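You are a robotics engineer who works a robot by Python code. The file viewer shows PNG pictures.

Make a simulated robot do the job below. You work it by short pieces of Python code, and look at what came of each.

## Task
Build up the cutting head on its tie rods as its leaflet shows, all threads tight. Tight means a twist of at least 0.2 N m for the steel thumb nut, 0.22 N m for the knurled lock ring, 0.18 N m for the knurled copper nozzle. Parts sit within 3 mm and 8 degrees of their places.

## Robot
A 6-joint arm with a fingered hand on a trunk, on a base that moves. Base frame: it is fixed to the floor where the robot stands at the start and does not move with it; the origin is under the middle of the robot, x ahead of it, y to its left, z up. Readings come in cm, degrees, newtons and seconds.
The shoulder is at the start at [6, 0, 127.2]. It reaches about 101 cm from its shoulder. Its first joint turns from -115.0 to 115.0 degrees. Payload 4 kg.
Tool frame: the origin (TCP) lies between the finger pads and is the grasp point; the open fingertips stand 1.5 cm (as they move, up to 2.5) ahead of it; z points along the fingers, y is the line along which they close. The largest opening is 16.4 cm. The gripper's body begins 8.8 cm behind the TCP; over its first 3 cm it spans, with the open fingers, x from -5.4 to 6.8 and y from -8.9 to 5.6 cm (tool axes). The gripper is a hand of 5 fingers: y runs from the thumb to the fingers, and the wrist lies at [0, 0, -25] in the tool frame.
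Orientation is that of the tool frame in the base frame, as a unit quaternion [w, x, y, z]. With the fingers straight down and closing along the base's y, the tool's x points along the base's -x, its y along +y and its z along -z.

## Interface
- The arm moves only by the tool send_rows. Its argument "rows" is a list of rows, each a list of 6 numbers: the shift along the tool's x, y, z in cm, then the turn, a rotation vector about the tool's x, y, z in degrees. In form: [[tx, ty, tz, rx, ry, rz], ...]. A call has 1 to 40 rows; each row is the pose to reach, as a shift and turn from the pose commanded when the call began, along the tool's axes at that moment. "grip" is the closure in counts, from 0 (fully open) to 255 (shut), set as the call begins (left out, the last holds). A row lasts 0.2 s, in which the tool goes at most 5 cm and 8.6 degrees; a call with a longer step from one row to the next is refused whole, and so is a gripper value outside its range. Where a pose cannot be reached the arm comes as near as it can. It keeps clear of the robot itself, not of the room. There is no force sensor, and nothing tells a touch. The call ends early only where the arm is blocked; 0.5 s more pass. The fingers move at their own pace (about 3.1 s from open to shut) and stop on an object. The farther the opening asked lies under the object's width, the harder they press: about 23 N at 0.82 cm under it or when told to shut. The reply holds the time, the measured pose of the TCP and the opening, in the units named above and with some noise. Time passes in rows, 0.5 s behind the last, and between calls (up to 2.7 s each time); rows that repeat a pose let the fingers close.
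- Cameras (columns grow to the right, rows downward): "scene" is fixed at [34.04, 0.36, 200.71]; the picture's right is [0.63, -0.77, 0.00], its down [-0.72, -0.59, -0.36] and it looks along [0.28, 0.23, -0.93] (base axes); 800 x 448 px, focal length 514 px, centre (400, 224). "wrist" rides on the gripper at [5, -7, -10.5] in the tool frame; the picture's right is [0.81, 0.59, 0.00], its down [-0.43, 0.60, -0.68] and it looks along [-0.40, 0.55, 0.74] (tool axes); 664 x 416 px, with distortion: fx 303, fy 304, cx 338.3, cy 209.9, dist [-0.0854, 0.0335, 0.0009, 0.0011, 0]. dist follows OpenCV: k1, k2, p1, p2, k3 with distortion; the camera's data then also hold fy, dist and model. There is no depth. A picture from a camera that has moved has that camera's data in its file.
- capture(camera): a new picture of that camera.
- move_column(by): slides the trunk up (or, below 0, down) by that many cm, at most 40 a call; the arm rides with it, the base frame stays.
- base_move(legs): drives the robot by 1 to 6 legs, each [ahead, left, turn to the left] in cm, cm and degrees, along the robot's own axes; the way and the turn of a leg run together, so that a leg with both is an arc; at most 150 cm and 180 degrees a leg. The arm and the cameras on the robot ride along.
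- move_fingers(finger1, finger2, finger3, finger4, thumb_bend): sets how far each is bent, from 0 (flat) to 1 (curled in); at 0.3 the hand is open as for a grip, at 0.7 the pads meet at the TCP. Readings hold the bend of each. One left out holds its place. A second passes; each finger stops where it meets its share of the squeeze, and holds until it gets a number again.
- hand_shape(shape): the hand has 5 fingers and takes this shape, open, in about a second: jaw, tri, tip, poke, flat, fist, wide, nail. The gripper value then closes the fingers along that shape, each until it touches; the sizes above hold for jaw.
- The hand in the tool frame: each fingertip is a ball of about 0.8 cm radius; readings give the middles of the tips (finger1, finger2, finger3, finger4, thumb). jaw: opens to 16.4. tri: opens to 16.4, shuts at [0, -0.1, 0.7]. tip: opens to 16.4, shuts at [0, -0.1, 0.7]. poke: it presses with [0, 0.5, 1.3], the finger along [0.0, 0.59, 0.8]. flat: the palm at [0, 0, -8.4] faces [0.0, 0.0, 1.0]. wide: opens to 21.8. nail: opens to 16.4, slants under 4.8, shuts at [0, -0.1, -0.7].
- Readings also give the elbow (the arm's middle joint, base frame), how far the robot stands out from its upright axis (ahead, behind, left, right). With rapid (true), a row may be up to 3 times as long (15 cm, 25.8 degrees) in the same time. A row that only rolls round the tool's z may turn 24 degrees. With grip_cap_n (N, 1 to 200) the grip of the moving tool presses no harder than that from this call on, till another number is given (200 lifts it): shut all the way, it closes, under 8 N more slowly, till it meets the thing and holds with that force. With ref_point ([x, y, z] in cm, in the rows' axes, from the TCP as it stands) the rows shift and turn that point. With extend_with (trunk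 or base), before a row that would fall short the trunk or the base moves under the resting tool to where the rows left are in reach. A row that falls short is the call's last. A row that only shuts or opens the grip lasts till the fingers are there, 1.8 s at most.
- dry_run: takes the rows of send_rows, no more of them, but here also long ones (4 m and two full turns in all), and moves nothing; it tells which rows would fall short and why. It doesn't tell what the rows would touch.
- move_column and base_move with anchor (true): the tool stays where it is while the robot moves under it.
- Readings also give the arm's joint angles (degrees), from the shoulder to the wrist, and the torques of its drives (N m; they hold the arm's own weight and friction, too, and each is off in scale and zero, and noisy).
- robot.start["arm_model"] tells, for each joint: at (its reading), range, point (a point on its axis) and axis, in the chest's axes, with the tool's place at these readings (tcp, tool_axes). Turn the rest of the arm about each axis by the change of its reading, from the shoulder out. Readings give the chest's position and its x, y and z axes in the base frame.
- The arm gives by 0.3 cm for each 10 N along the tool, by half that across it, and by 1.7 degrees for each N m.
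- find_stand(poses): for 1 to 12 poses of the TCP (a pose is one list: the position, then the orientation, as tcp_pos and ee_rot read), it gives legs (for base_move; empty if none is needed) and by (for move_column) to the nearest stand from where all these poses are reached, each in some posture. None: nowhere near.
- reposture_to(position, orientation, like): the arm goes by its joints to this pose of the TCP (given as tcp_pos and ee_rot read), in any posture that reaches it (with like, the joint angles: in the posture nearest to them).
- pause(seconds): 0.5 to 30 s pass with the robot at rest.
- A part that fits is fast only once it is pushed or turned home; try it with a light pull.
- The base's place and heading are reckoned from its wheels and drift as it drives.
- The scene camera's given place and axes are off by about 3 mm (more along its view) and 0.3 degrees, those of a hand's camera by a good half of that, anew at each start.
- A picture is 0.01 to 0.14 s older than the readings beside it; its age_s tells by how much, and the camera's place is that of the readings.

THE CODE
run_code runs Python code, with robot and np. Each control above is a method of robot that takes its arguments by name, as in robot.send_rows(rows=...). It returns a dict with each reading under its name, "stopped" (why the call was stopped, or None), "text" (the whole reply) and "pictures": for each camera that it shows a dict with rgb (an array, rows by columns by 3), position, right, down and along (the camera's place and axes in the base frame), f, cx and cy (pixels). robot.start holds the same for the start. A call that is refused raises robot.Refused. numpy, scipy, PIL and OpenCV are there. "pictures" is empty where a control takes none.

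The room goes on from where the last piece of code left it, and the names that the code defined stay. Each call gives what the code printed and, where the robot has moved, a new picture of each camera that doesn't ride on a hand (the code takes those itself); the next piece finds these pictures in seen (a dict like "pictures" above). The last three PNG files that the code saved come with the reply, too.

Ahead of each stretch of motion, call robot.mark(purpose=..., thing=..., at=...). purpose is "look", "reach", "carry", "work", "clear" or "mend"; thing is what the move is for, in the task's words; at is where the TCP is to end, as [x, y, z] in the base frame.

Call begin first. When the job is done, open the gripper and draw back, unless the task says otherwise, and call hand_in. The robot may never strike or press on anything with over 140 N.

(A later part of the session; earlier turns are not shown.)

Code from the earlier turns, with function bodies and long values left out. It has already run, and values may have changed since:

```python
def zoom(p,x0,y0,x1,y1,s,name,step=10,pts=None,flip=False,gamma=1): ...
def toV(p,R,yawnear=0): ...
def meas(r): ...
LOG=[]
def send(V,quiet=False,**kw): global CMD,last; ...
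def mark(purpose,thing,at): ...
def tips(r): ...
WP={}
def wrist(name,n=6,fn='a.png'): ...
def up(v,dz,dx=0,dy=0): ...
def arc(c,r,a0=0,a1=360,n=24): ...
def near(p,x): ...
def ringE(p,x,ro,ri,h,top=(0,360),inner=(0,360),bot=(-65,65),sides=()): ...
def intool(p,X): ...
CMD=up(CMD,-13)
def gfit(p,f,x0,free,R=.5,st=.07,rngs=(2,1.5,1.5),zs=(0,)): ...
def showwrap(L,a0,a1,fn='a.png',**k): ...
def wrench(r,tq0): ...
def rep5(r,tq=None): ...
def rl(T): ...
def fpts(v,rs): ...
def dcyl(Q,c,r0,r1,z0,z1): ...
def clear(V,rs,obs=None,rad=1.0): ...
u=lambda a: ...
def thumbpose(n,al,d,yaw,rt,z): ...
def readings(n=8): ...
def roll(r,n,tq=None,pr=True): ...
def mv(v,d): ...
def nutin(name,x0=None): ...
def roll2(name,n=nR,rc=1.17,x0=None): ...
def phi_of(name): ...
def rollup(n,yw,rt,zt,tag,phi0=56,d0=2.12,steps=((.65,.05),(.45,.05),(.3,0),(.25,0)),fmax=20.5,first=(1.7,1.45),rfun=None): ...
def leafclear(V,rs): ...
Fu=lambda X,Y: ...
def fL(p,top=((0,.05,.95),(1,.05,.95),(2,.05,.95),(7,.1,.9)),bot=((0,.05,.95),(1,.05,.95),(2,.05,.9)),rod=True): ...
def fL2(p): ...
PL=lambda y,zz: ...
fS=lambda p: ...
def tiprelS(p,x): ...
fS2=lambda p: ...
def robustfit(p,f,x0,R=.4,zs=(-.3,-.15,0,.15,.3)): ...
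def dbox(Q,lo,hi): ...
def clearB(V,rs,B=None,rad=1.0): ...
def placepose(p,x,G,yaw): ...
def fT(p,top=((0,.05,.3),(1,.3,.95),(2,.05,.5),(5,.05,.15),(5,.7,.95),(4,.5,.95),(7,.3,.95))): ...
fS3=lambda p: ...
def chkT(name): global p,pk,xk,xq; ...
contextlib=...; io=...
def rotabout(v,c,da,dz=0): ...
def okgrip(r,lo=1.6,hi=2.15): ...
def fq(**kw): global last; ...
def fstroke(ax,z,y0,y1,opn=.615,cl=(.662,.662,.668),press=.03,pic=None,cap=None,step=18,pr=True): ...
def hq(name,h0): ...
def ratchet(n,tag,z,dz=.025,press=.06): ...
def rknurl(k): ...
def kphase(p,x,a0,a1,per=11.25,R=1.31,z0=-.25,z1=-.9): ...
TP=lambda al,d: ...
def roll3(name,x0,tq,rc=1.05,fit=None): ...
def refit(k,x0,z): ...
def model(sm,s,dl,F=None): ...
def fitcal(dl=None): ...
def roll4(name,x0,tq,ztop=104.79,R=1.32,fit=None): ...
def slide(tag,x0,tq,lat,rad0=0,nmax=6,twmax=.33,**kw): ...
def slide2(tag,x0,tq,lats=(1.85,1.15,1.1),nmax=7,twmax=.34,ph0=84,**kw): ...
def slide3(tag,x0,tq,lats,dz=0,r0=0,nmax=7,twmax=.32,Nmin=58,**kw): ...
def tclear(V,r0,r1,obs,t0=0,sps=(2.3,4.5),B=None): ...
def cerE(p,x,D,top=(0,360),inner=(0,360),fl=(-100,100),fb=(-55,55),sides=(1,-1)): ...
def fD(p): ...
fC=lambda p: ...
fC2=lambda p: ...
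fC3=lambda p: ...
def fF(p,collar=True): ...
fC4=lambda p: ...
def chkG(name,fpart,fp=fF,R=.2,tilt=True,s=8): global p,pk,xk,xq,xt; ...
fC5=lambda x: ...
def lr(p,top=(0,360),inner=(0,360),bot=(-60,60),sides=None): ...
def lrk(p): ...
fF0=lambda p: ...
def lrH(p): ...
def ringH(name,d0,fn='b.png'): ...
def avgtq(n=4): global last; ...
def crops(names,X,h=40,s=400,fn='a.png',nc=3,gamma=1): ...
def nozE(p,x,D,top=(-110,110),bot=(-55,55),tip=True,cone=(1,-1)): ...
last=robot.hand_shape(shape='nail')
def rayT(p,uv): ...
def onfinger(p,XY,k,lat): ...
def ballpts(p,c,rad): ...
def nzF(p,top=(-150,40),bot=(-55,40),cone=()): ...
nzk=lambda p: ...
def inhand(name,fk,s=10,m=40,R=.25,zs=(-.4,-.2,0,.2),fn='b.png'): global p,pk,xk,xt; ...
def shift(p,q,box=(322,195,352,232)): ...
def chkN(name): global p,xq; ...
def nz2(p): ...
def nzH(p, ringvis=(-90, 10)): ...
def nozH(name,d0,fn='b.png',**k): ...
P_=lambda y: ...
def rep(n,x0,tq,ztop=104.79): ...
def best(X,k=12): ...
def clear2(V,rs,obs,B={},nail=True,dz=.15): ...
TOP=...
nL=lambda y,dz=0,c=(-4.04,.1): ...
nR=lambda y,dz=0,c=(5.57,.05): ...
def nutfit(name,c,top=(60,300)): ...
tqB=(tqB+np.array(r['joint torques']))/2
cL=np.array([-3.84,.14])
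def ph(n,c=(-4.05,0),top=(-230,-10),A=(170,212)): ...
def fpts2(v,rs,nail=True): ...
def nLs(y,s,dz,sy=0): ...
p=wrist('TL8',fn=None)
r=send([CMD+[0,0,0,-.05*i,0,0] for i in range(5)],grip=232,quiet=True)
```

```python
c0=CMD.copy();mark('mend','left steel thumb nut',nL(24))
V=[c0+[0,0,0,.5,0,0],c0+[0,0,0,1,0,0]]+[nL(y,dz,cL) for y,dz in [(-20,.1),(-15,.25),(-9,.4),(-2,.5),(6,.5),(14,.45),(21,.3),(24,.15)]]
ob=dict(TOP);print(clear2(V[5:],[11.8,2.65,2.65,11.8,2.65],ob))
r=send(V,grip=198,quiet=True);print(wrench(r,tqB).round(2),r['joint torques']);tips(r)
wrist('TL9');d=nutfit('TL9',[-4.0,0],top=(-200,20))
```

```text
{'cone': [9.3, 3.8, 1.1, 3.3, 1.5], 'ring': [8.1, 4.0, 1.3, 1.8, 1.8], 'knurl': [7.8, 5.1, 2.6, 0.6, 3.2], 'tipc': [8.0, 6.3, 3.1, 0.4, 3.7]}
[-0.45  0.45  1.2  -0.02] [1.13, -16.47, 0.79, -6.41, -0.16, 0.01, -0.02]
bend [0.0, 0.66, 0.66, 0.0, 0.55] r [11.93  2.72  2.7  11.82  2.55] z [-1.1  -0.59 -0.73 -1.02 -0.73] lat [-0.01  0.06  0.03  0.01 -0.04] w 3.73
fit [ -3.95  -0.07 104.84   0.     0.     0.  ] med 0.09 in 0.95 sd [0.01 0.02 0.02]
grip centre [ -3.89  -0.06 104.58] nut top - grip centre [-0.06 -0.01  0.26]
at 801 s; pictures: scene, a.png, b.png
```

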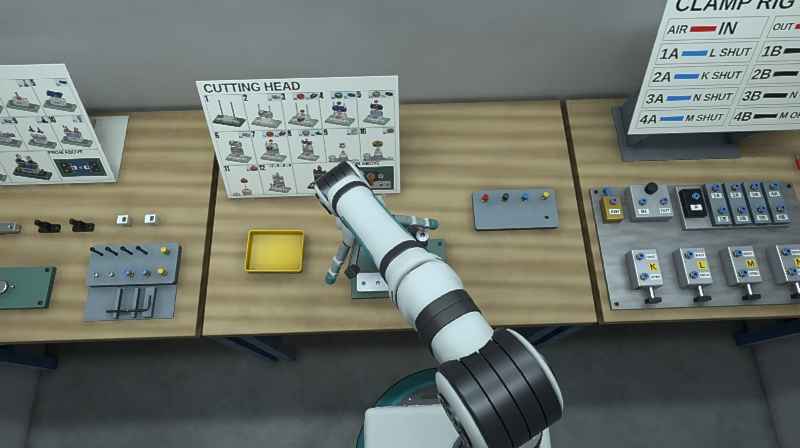

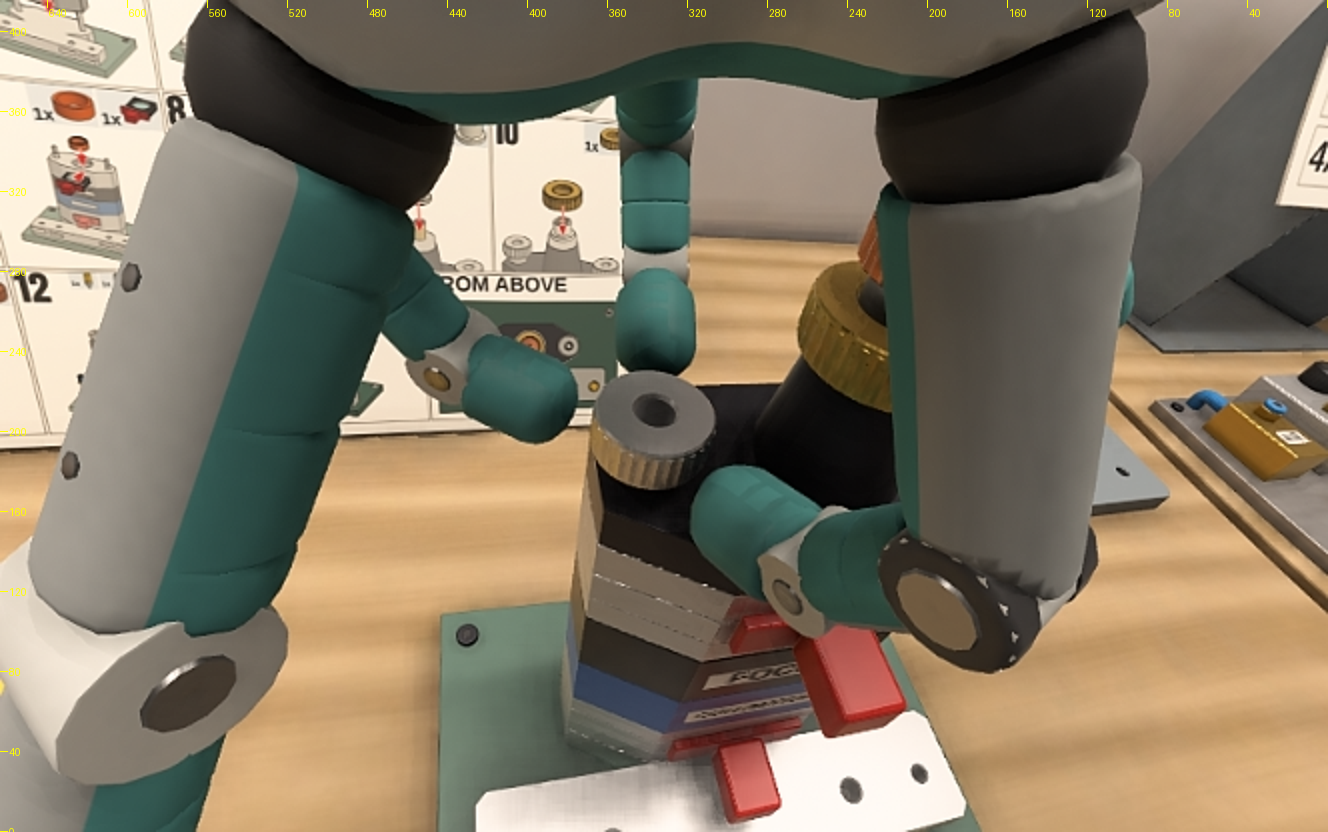

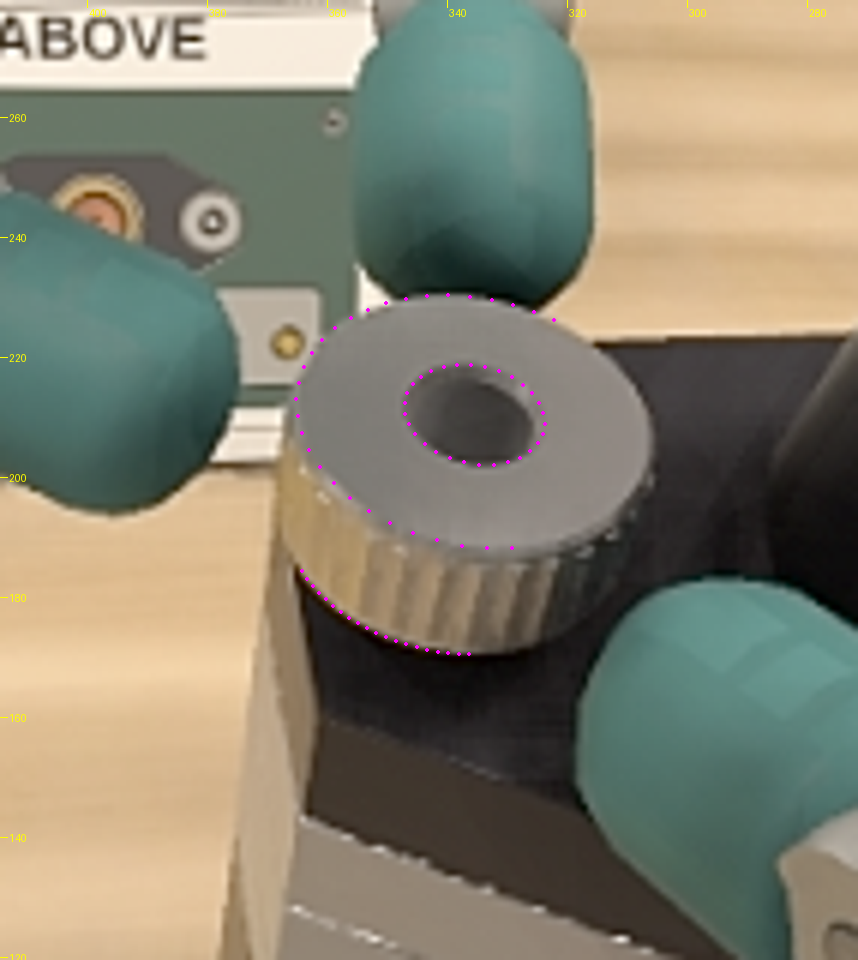

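```python
cL=np.array([-3.88,.14]);mark('work','left steel thumb nut',nL(-20))
r=send([nL(y,-.02,cL) for y in (23.8,23.5,22.5,21,19,16,12,7,2,-3,-8,-13)],grip=255,grip_cap_n=200,quiet=True);print(r['clock'],wrench(r,tqB).round(2),r['joint torques']);tips(r)
p=wrist('TL10',fn=None);zoom(p,250,140,430,310,6,'a.png',step=20,flip=True,gamma=.55);ph('TL10');
```

```text
803.9 [-7.25  2.22 -1.56  0.16] [4.04, -18.11, 0.78, -6.22, -1.53, 0.91, 0.16]
bend [0.27, 0.73, 0.72, 0.28, 0.59] r [9.35 1.59 1.68 9.3  1.83] z [ 0.52 -0.86 -0.92  0.49 -0.77] lat [ 0.08  0.29  0.31  0.1  -0.06] w 1.98
TL10 [-0.24  0.07 -1.22] (np.float64(9.8), np.float64(0.034))
at 804 s; pictures: scene, a.png
```

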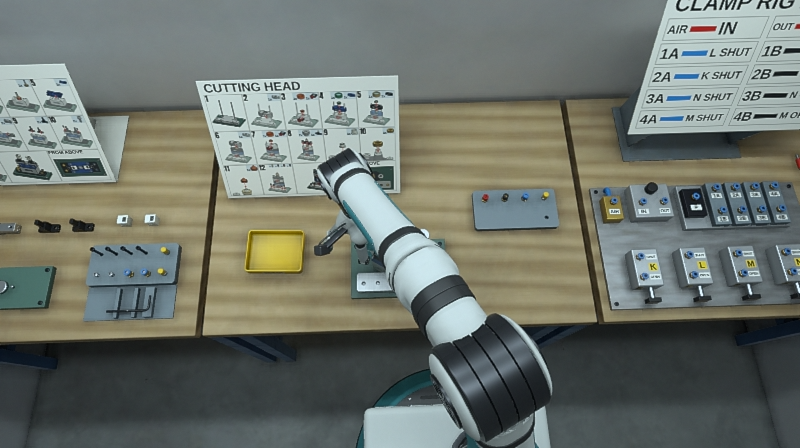

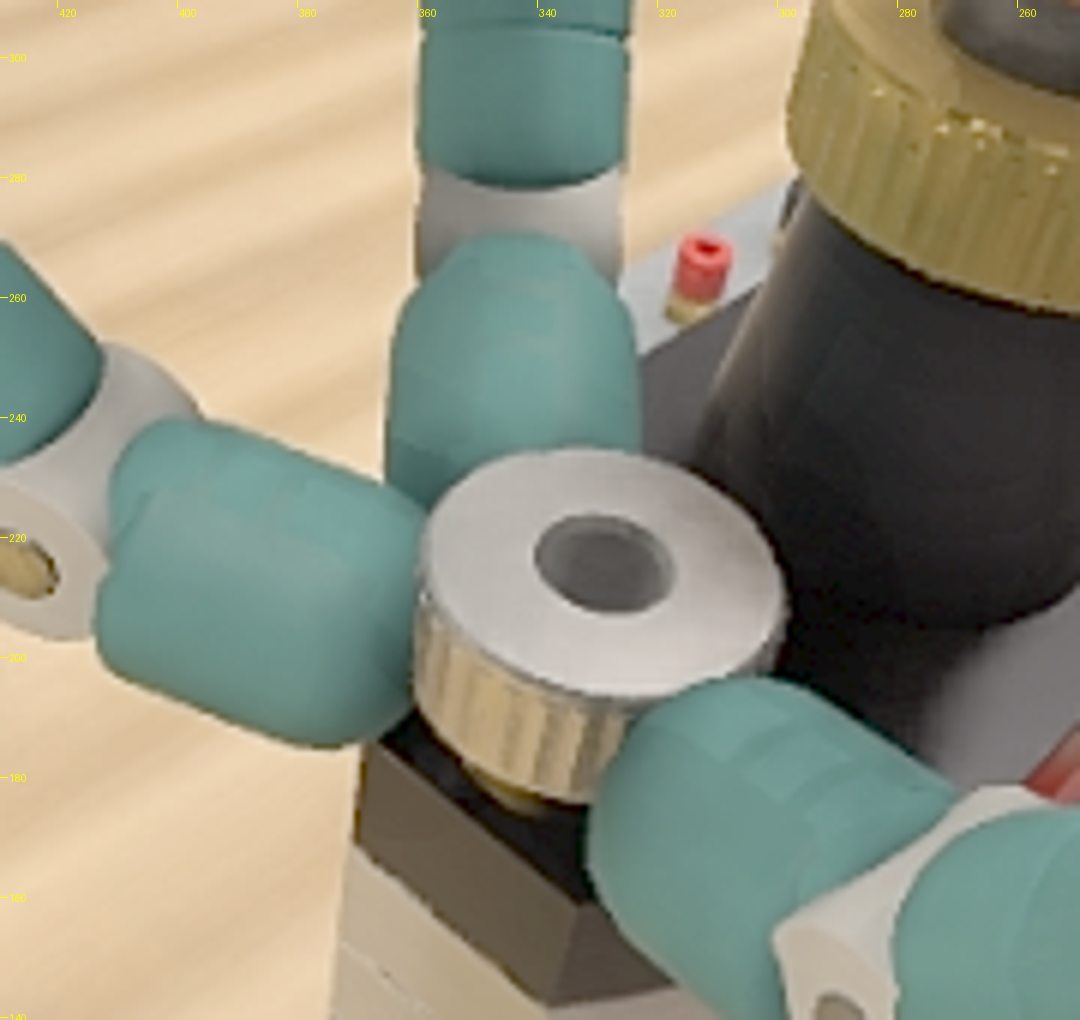

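```python
r=send([nLs(-17.5,-.03,-.04),nLs(-22,-.06,-.06)],quiet=True);print(r['clock'],wrench(r,tqB).round(2),r['joint torques']);tips(r)
p=wrist('TL11',fn=None);zoom(p,250,140,430,310,6,'a.png',step=20,flip=True,gamma=.55);ph('TL11');
```

```text
804.7 [-6.91  2.48 -0.52  0.24] [4.23, -18.18, 0.84, -5.4, -1.34, 0.99, 0.23]
bend [0.27, 0.72, 0.71, 0.28, 0.59] r [9.35 1.59 1.76 9.3  1.83] z [ 0.52 -0.86 -0.76  0.49 -0.77] lat [ 0.08  0.29 -0.06  0.1  -0.06] w 2.03
TL11 [-0.21  0.09 -1.23] (np.float64(9.6), np.float64(0.06))
at 805 s; pictures: scene, a.png
```

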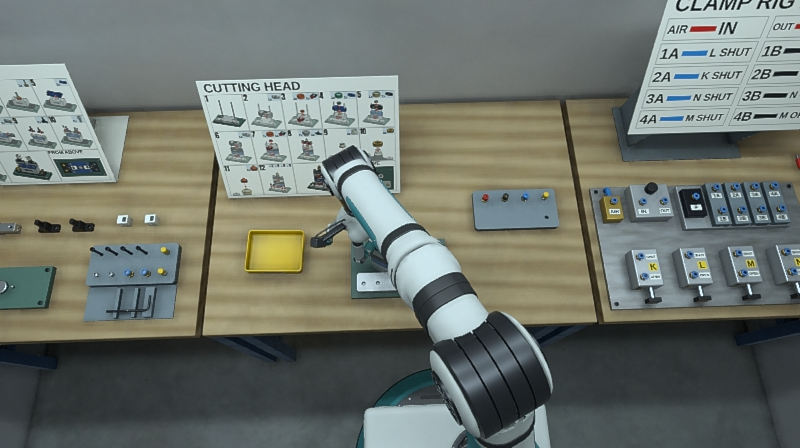

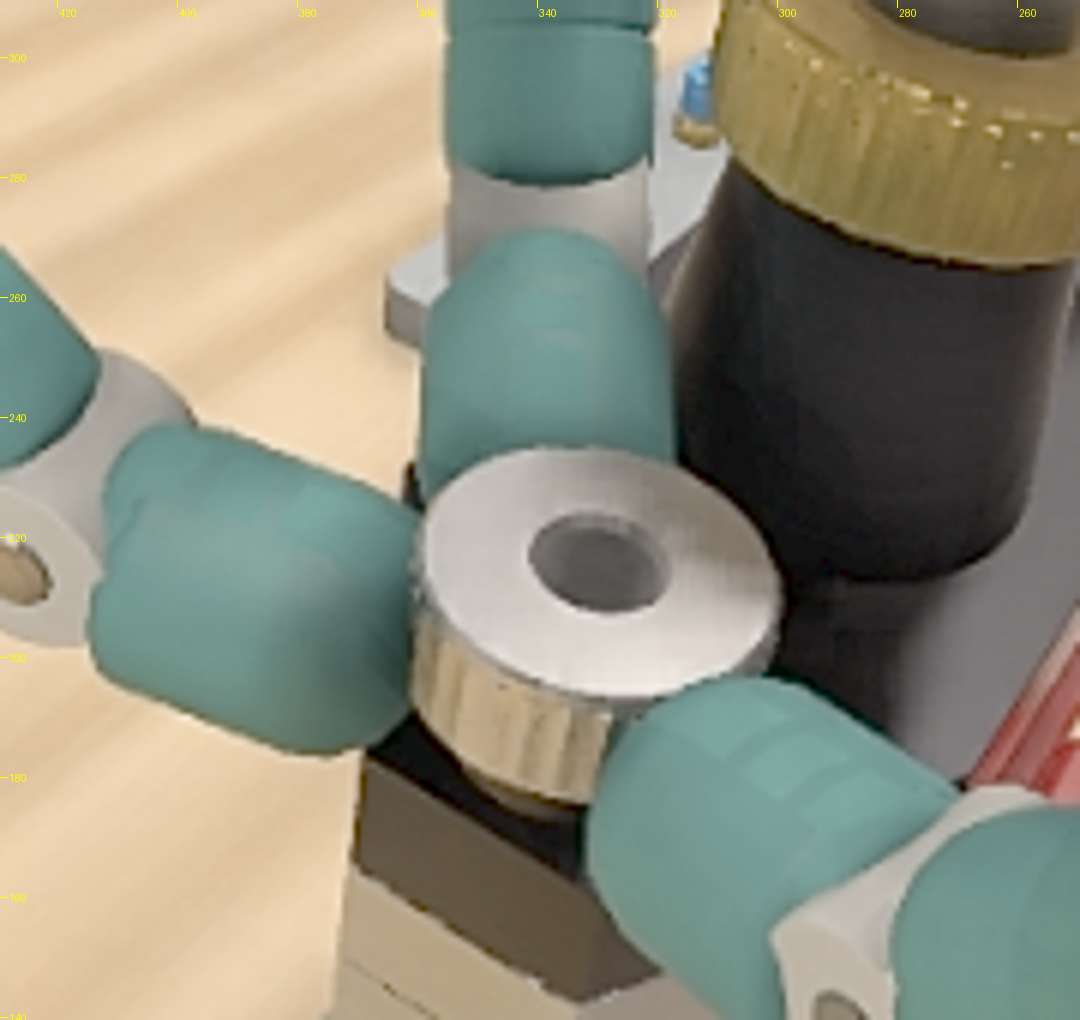

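```python
for y in (-23,-24):
    r=send([nLs(y,-.03,-.06)],quiet=True);print(r['clock'],wrench(r,tqB).round(2),r['joint torques'],rl(r['fingertips'])[1][[1,2,4]])
p=wrist('TL12',fn=None);zoom(p,250,140,430,310,6,'a.png',step=20,flip=True,gamma=.55);ph('TL12');
```

```text
805.3 [-5.96  3.14 -0.45  0.27] [3.65, -17.31, 0.77, -5.98, -1.36, 0.76, 0.28] [-0.29  0.16  0.06]
806.0 [ 2.91  1.86 -2.07  1.49] [1.13, -19.75, 0.8, -8.15, 0.79, -0.74, 1.49] [0.6  0.25 0.04]
TL12 [ 0.52  0.11 -1.3 ] (np.float64(11.2), np.float64(0.015))
at 806 s; pictures: scene, a.png
```

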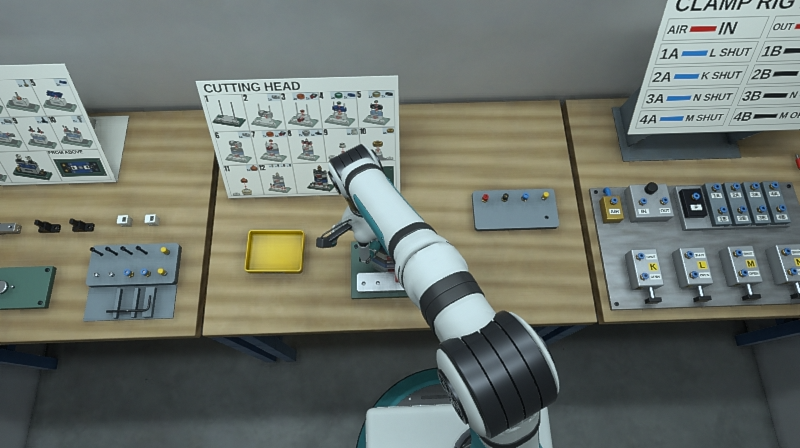

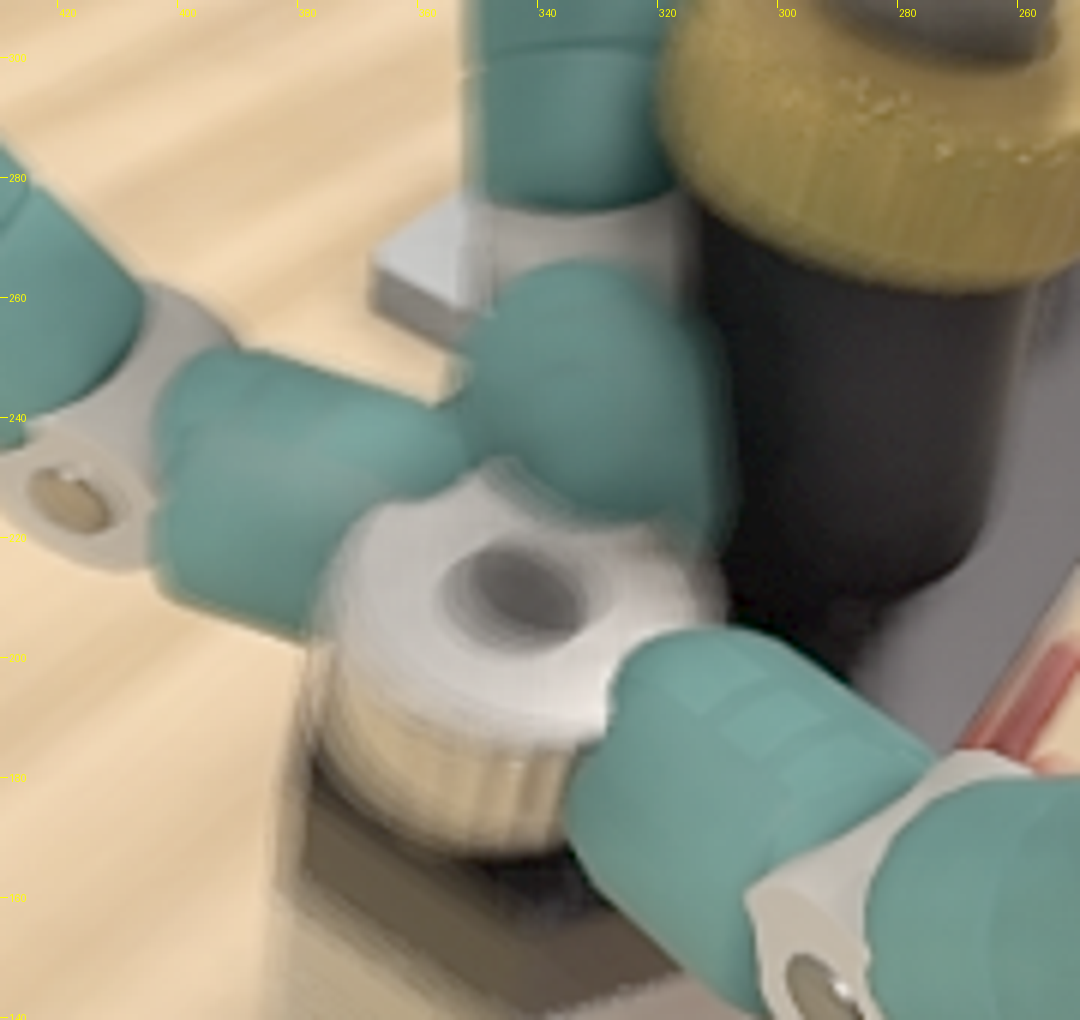

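```python
tips(last);mark('clear','left steel thumb nut',up(CMD,8))
r=send([CMD+[0,0,0,.5*i,0,0] for i in range(1,6)],grip=194);print(wrench(r,tqB).round(2));tips(r)
p=wrist('TL13');zoom(p,250,140,430,340,5,'b.png',step=20,flip=True,gamma=.55);ph('TL13');
```

```text
bend [0.27, 0.74, 0.75, 0.27, 0.6] r [9.35 1.43 1.16 9.31 1.43] z [ 0.52 -1.12 -1.13  0.51 -0.94] lat [ 0.08 -0.6  -0.25  0.01 -0.04] w 1.89
t 808.5 meas [ -3.78   0.   103.48 -21.46  -5.76  -6.47] d [-0.02 -0.04  0.26  0.04  0.26  0.22] w 3.88 q [-25.7, 16.3, 0.0, 106.6, -3.5, 65.1, 48.7] tq [1.05, -17.47, 0.82, -6.31, 0.03, 0.05, -0.01] chest z 114.0 
[ 0.18 -0.03  0.49 -0.  ]
bend [0.0, 0.65, 0.65, 0.0, 0.54] r [11.81  2.74  2.88 11.83  2.78] z [-1.06 -0.72 -0.72 -1.   -0.79] lat [ 0.02 -0.07  0.08 -0.03 -0.04] w 3.88
TL13 [ 0.06 -0.01 -1.32] (np.float64(0.2), np.float64(0.028))
at 809 s; pictures: scene, a.png, b.png
```

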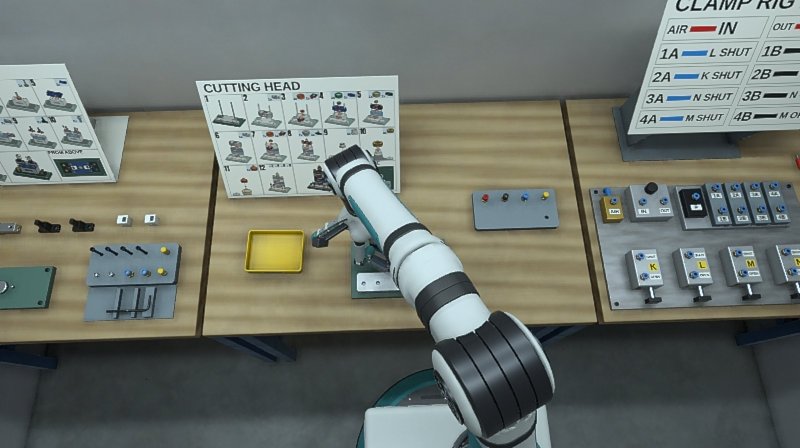

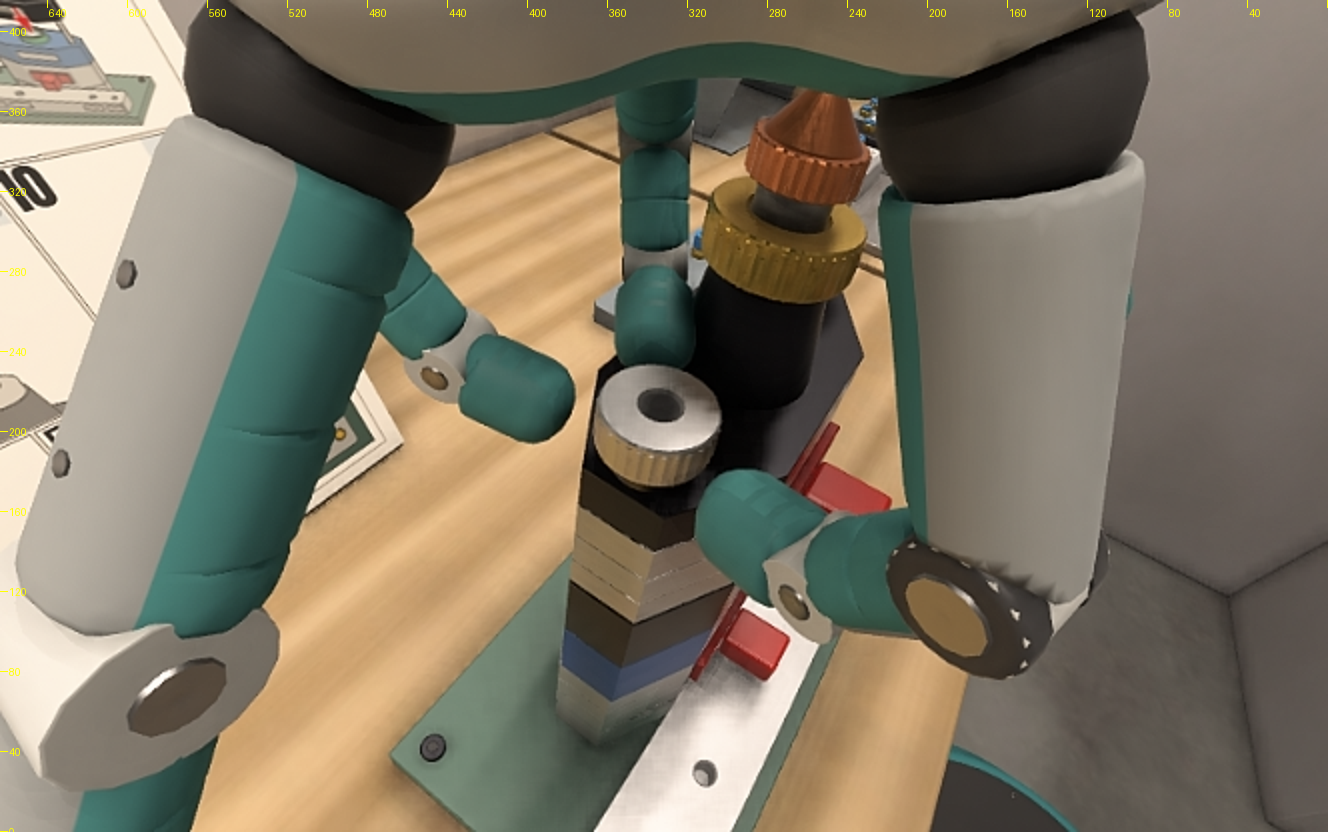

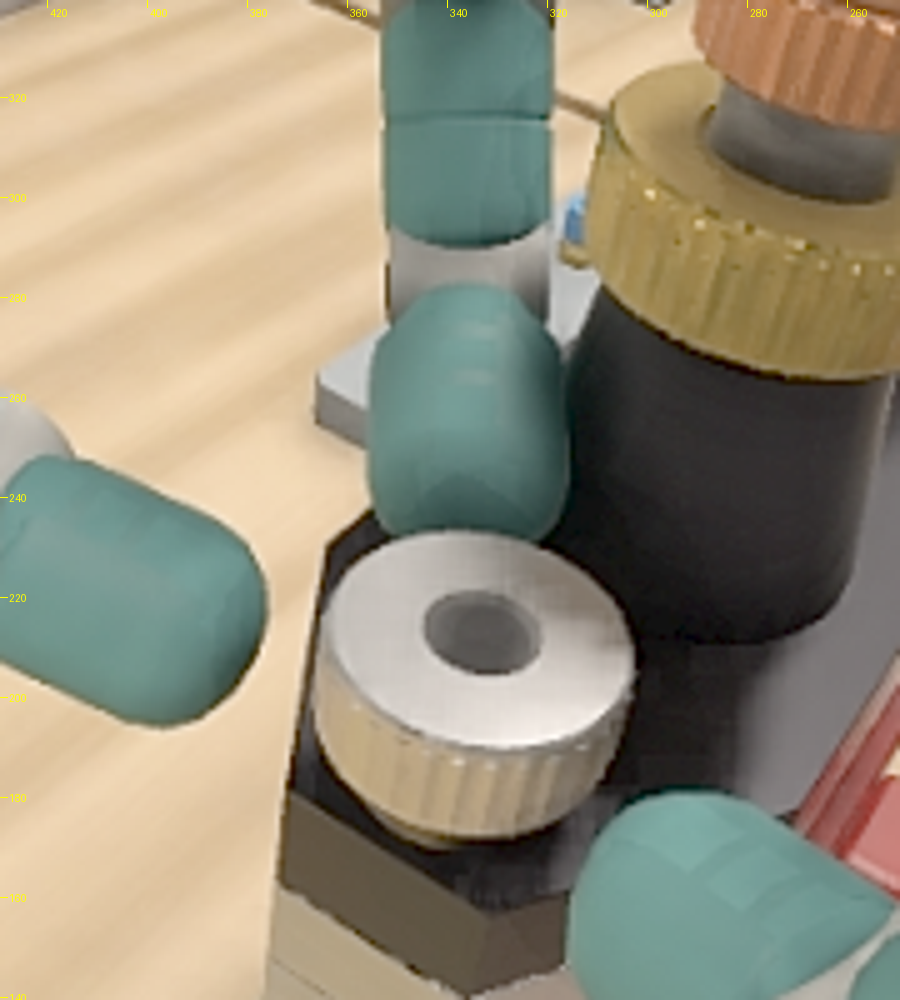

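```python
L=[ph(n,A=(185,235)) for n in ('TL1','TL5','TL9','TL11','TL13')];showwrap(L,150,270,fn='a.png')
for p,x in L: print(x[:3].round(2),kphase(p,x,175,205),kphase(p,x,200,235))
# ring and nozzle
def ringx(n):
    p=WP[n];fr=lambda x:np.r_[arc(x[:3],1.81,near(p,x)-120,near(p,x)+70,24),arc(x[:3]-[0,0,1.32],1.81,near(p,x)-55,near(p,x)+55,16)]
    with contextlib.redirect_stdout(io.StringIO()): x=gfit(p,fr,np.r_[.8,-.05,107.45,0,0,0],[0,1,2],R=.5,zs=(-.2,0,.2))
    print(n,x[:3].round(2),round(near(p,x)%360),kphase(p,x,165,215,per=7.5,R=1.86,z0=-.3,z1=-1.1));return p,x
LR_=[ringx(n) for n in ('TL7','TL8','TL11','TL13')];showwrap(LR_,140,250,fn='b.png',R=1.86,z0=.1,z1=-1.4)
showwrap([(p,x+[0,0,1.7,0,0,0]) for p,x in LR_],140,250,fn='c.png',R=1.27,z0=.1,z1=-1.0)
```

```text
TL1 [-0.14  0.13 -1.17] (np.float64(10.2), np.float64(0.039))
TL5 [-0.03  0.15 -1.25] (np.float64(10.4), np.float64(0.045))
TL9 [ 0.06  0.14 -1.04] (np.float64(9.7), np.float64(0.019))
TL11 [-0.21  0.09 -1.23] (np.float64(9.5), np.float64(0.115))
TL13 [ 0.06 -0.01 -1.32] (np.float64(0.7), np.float64(0.044))
[ -3.94   0.02 104.67] (np.float64(9.8), np.float64(0.017)) (np.float64(10.4), np.float64(0.052))
[ -3.88   0.02 104.7 ] (np.float64(9.9), np.float64(0.02)) (np.float64(10.5), np.float64(0.058))
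[ -3.94  -0.03 104.81] (np.float64(8.4), np.float64(0.003)) (np.float64(9.7), np.float64(0.026))
[ -4.03   0.04 104.73] (np.float64(9.6), np.float64(0.058)) (np.float64(9.4), np.float64(0.116))
[ -3.89   0.08 104.68] (np.float64(0.2), np.float64(0.026)) (np.float64(1.0), np.float64(0.046))
TL7 [  0.96  -0.07 107.49] 195 (np.float64(0.8), np.float64(0.009))
TL8 [  1.03  -0.18 107.38] 192 (np.float64(0.9), np.float64(0.012))
TL11 [  0.81   0.01 107.41] 195 (np.float64(0.5), np.float64(0.018))
TL13 [  1.03   0.02 107.34] 195 (np.float64(0.3), np.float64(0.019))
at 809 s; pictures: a.png, b.png, c.png
```

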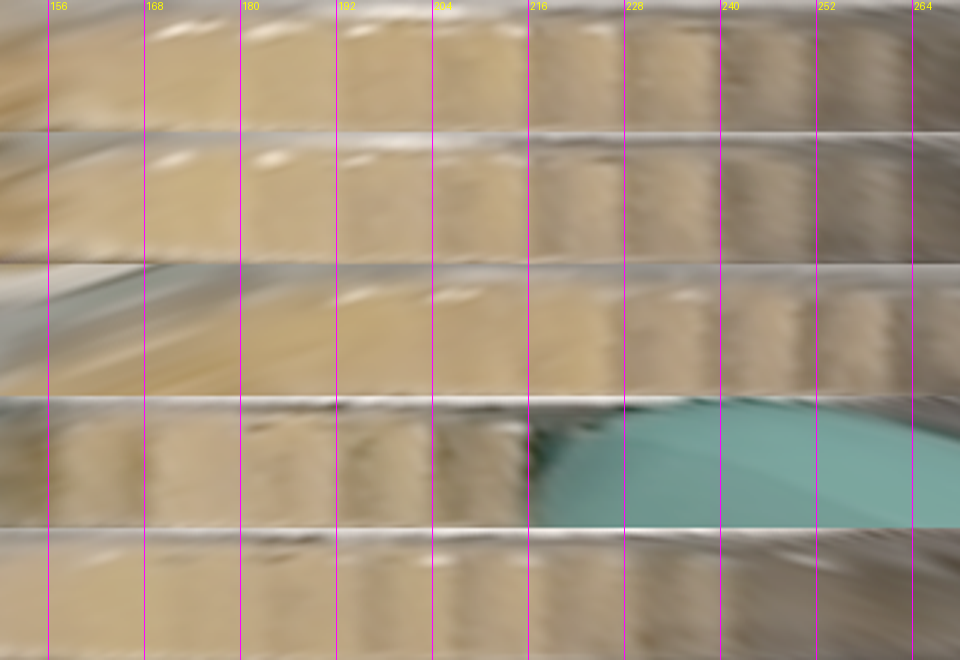

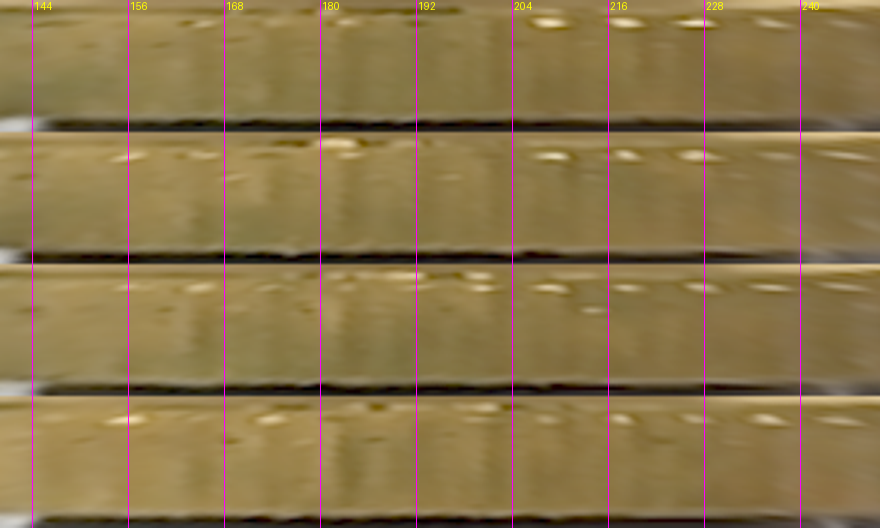

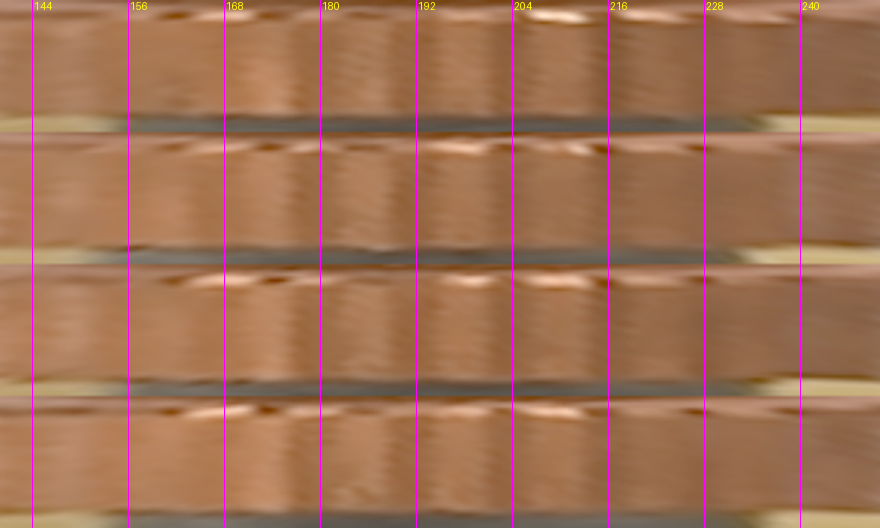

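```python
A=np.array([(r_['joint torques'][6],toV(*meas(r_),c[3])[3]-c[3]) for c,r_ in LOG if 630<r_['clock']<653]);print('deg per N m read',np.polyfit(A[:,0],A[:,1],1).round(2))
def ph(n,c=(-4.0,0),top=(-230,-10),A=(180,228)):
    p=WP[n] if n in WP else wrist(n,fn=None);f=lambda x:ringE(p,x,1.26,.5,1.12,top=top,bot=None)
    with contextlib.redirect_stdout(io.StringIO()): x=gfit(p,f,np.r_[c,104.72,0,0,0],[0,1,2],R=.5,zs=(-.15,0,.15))
    print(n,intool(p,x[:3]).round(2),kphase(p,x,*A,per=12));return p,x
for n in ('TL1','TL5','TL13'): ph(n)
mark('mend','left steel thumb nut',nL(28));cL=np.array([-3.86,.14])
V=[nL(y,dz,cL) for y,dz in [(-18,.1),(-12,.3),(-5,.5),(3,.5),(11,.5),(19,.4),(25,.2),(28,0)]]
ob=dict(TOP);print(clear2(V[2:],[11.8,2.65,2.65,11.8,2.65],ob))
r=send(V,grip=198,quiet=True);print(wrench(r,tqB).round(2),r['joint torques']);tips(r)
wrist('TL14',fn=None);d=nutfit('TL14',[-4.0,0],top=(-200,20));ph('TL9',A=(216,264));ph('TL14',A=(216,264));
```

```text
deg per N m read [1.69 0.55]
TL1 [-0.14  0.13 -1.17] (np.float64(8.9), np.float64(0.032))
TL5 [-0.03  0.15 -1.25] (np.float64(9.1), np.float64(0.037))
TL13 [ 0.06 -0.01 -1.32] (np.float64(10.9), np.float64(0.043))
{'cone': [9.1, 3.7, 1.0, 3.3, 1.3], 'ring': [7.9, 3.9, 1.1, 1.7, 1.8], 'knurl': [7.7, 5.1, 2.4, 0.6, 3.1], 'tipc': [7.9, 6.3, 2.8, 0.5, 3.4]}
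[-0.49  0.68  1.21 -0.02] [1.01, -16.91, 0.91, -6.36, -0.19, -0.07, -0.02]
bend [0.0, 0.66, 0.66, 0.0, 0.55] r [11.73  2.71  2.58 11.83  2.65] z [-1.05 -0.69 -0.77 -1.04 -0.71] lat [-0.06 -0.03  0.08 -0.08  0.04] w 3.73
fit [ -4.04   0.01 104.71   0.     0.     0.  ] med 0.11 in 0.94 sd [0.   0.02 0.02]
grip centre [ -3.9   -0.03 104.24] nut top - grip centre [-0.14  0.04  0.47]
TL9 [ 0.06  0.14 -1.04] (np.float64(6.5), np.float64(0.074))
TL14 [ 0.05  0.25 -1.21] (np.float64(8.6), np.float64(0.063))
at 810 s; pictures: scene, b.png
```

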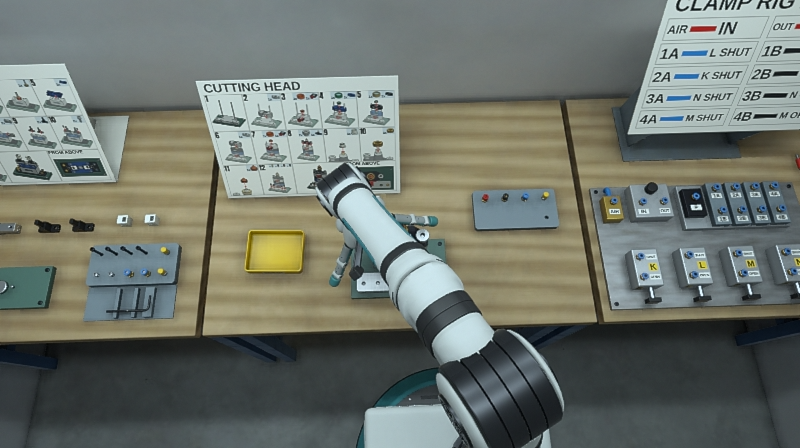

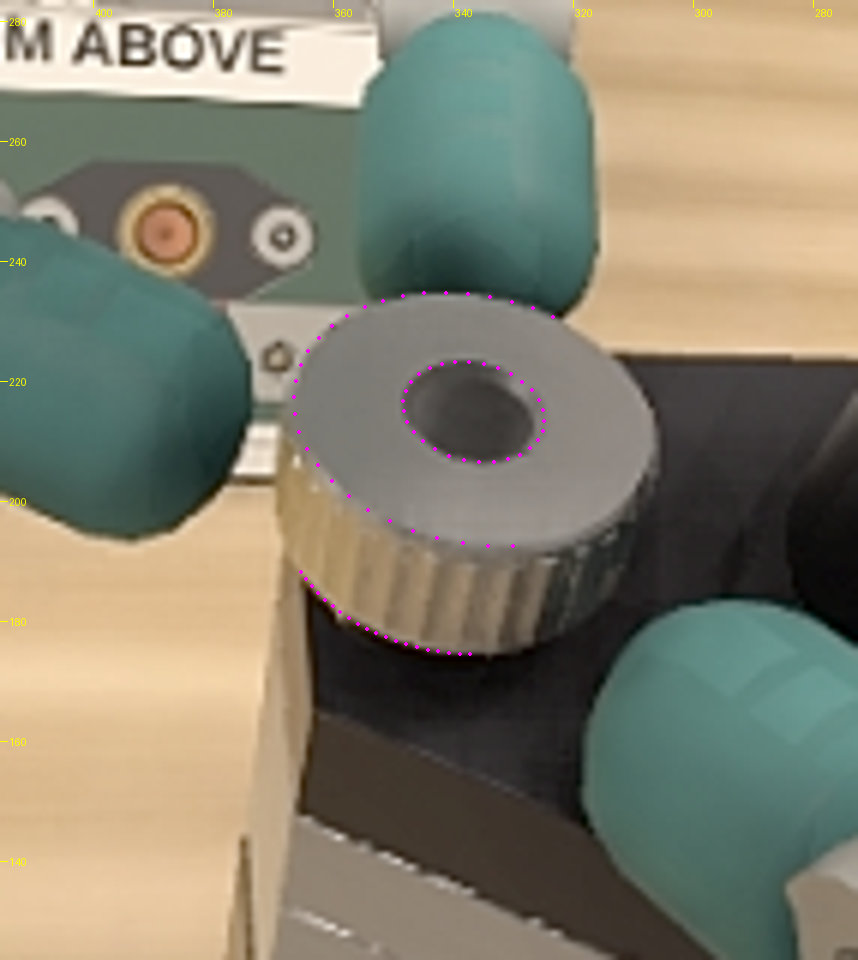

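```python
mark('work','left steel thumb nut',nL(-18));cL=np.array([-3.92,.16])
r=send([nLs(y,.1*(28-y)/34,-.02) for y in (27.8,27.4,26,23.5,20.5,17,13,8.5,3.5,-1.5,-6)],grip=255,grip_cap_n=200,quiet=True);print(r['clock'],wrench(r,tqB).round(2),r['joint torques']);tips(r)
p=wrist('TL15',fn=None);zoom(p,250,140,430,310,6,'a.png',step=20,flip=True,gamma=.55);ph('TL15',A=(180,216));ph('TL10',A=(180,216));
```

```text
813.3 [ 0.09 -0.71 -0.09  0.16] [1.1, -17.8, 0.83, -6.24, 0.2, 0.22, 0.15]
bend [0.25, 0.72, 0.72, 0.19, 0.59] r [ 9.49  1.64  1.65 10.12  1.81] z [ 0.44 -0.81 -0.78  0.23 -0.74] lat [ 0.05  0.1   0.25 -0.1   0.01] w 2.01
TL15 [-0.06  0.04 -1.37] (np.float64(9.1), np.float64(0.033))
TL10 [-0.24  0.07 -1.22] (np.float64(9.0), np.float64(0.077))
at 813 s; pictures: scene, a.png
```

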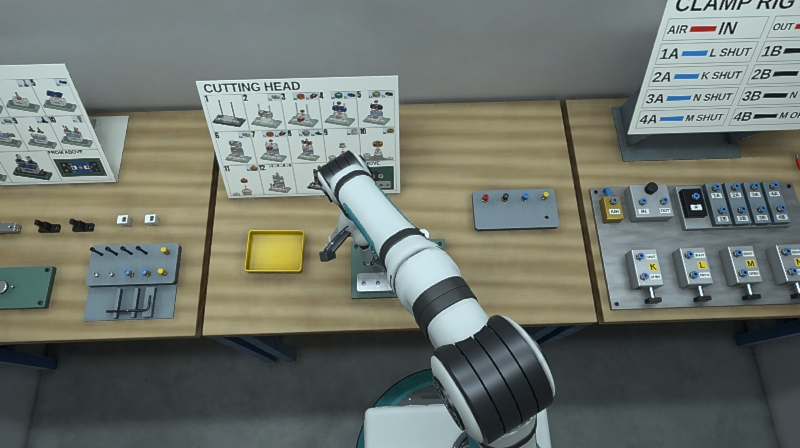

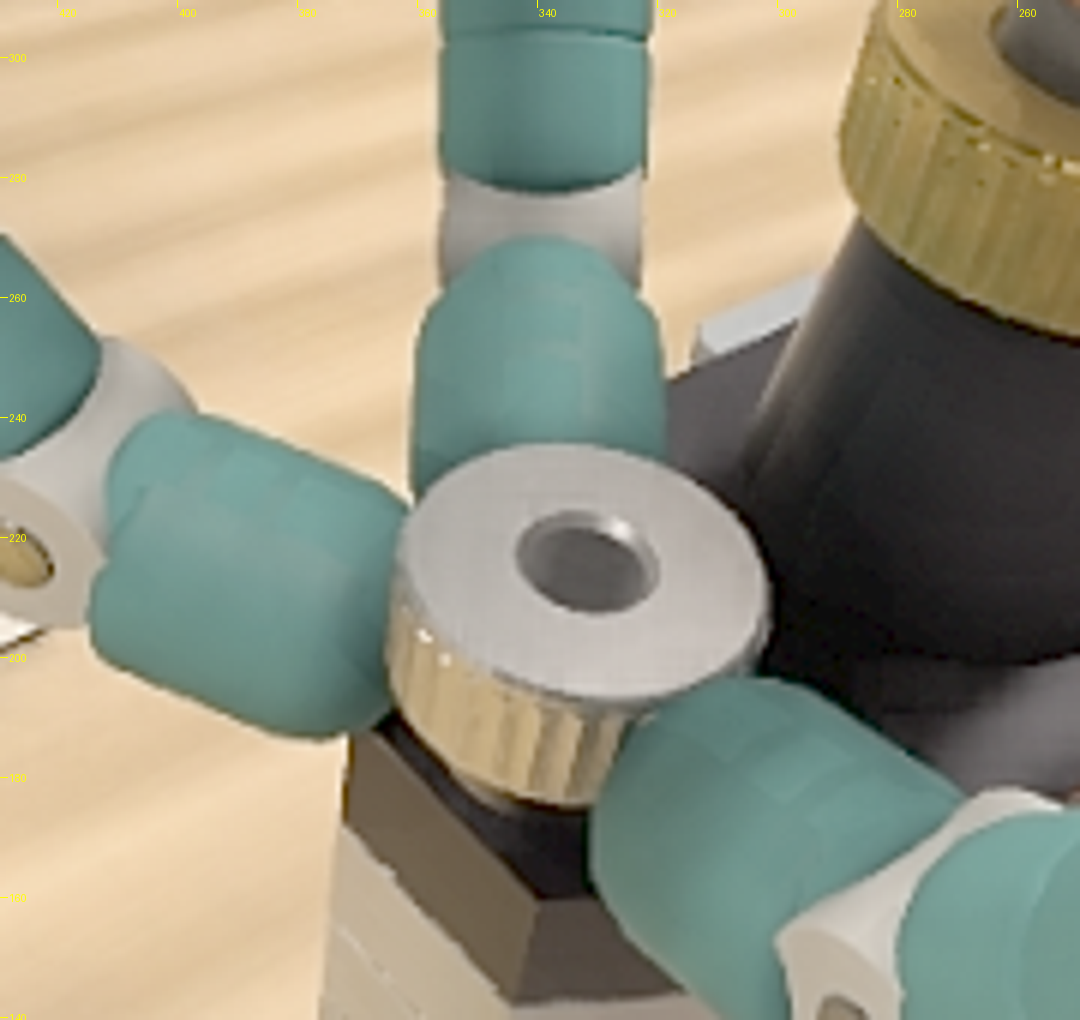

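```python
s=.1
for y in (-11,-15,-18):
    r=send([nLs(y,s,-.02)],quiet=True);w=wrench(r,tqB);print(r['clock'],y,w.round(2),r['joint torques'][6],rl(r['fingertips'])[0][[1,2,4]],rl(r['fingertips'])[1][[1,2,4]])
    if r['joint torques'][6]+.015>.25 or abs(w[0])>4 or abs(w[1])>4: break
p=wrist('TL16',fn=None);zoom(p,250,140,430,310,6,'a.png',step=20,flip=True,gamma=.55);ph('TL16',A=(180,216));
```

```text
813.8 -11 [ 2.62 -1.74 -0.31  0.18] 0.14 [1.64 1.65 1.81] [-0.1  -0.25 -0.01]
814.2 -15 [ 1.02 -0.92 -1.53  0.23] 0.2 [1.64 1.65 1.81] [-0.1  -0.25 -0.01]
815.0 -18 [-0.27 -1.07 -3.07  0.21] 0.19 [1.76 1.71 1.81] [-0.19 -0.14 -0.01]
TL16 [-0.09  0.05 -1.3 ] (np.float64(10.0), np.float64(0.08))
at 815 s; pictures: scene, a.png
```

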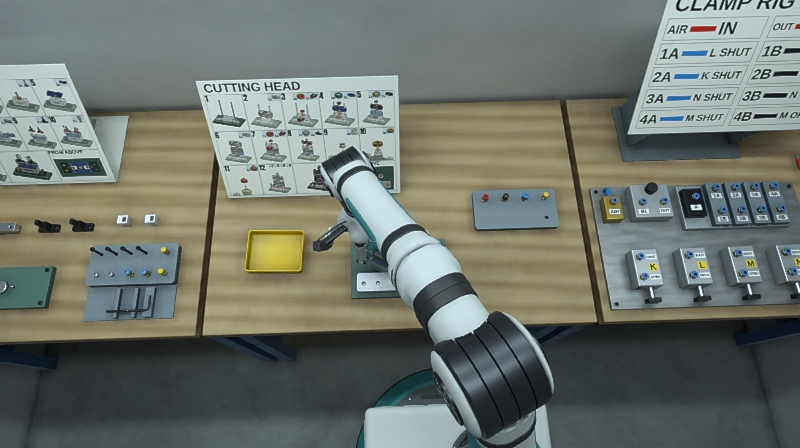

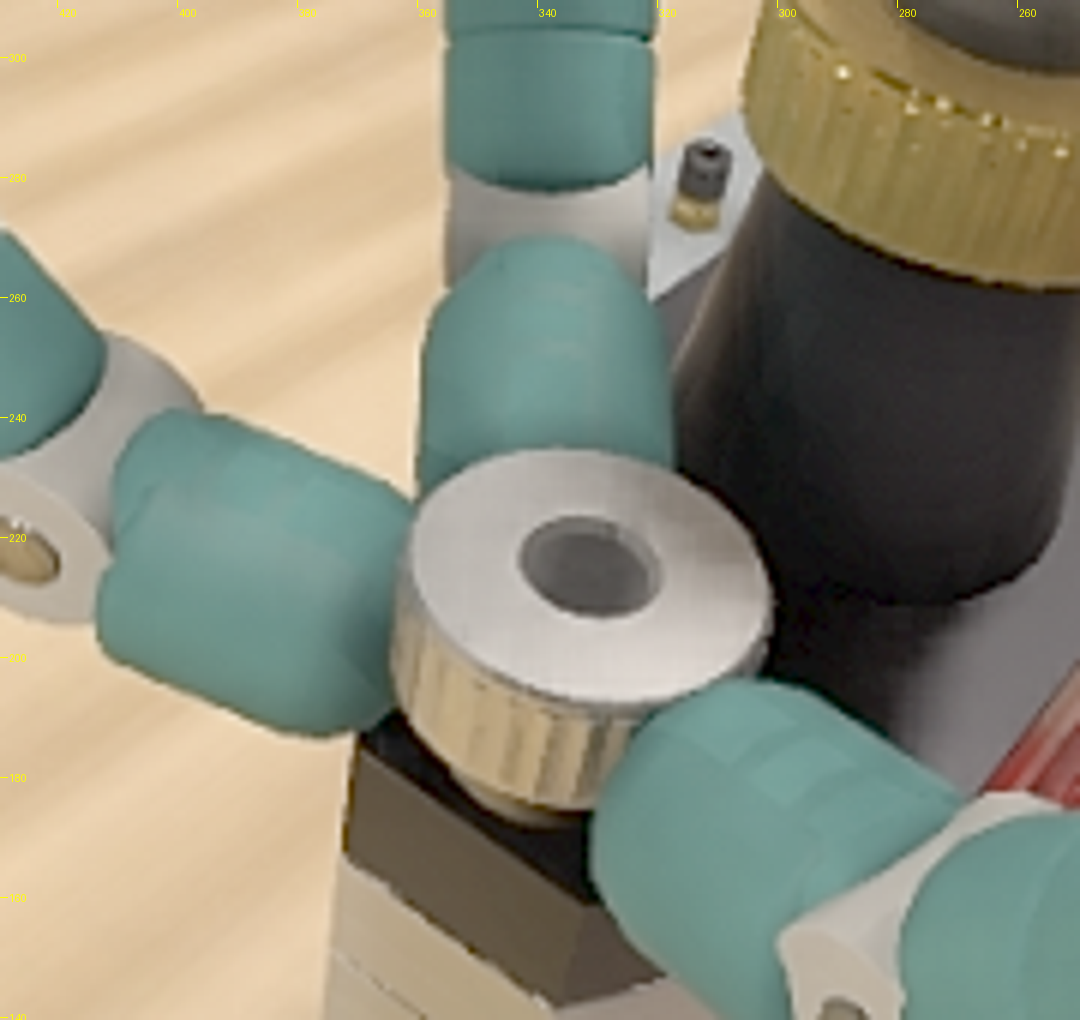

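```python
for y in (-20.5,-22.5):
    r=send([nLs(y,s,-.07)],quiet=True);w=wrench(r,tqB);print(r['clock'],y,w.round(2),r['joint torques'][6],rl(r['fingertips'])[0][[1,2,4]],rl(r['fingertips'])[1][[1,2,4]])
    if r['joint torques'][6]+.015>.26 or abs(w[0])>4 or abs(w[1])>4: break
p=wrist('TL17',fn=None);zoom(p,250,140,430,310,6,'a.png',step=20,flip=True,gamma=.55)
for n in ('TL17','TL11','TL7','TL2'): ph(n,A=(174,210))
```

```text
815.5 -20.5 [ 0.52 -1.02 -1.04  0.3 ] 0.27 [1.76 1.71 1.81] [-0.19 -0.14 -0.01]
TL17 [-0.1   0.04 -1.32] (np.float64(8.0), np.float64(0.065))
TL11 [-0.21  0.09 -1.23] (np.float64(9.2), np.float64(0.067))
TL7 [-0.    0.07 -1.17] (np.float64(10.0), np.float64(0.064))
TL2 [-0.18  0.15 -1.14] (np.float64(9.9), np.float64(0.052))
at 816 s; pictures: scene, a.png
```

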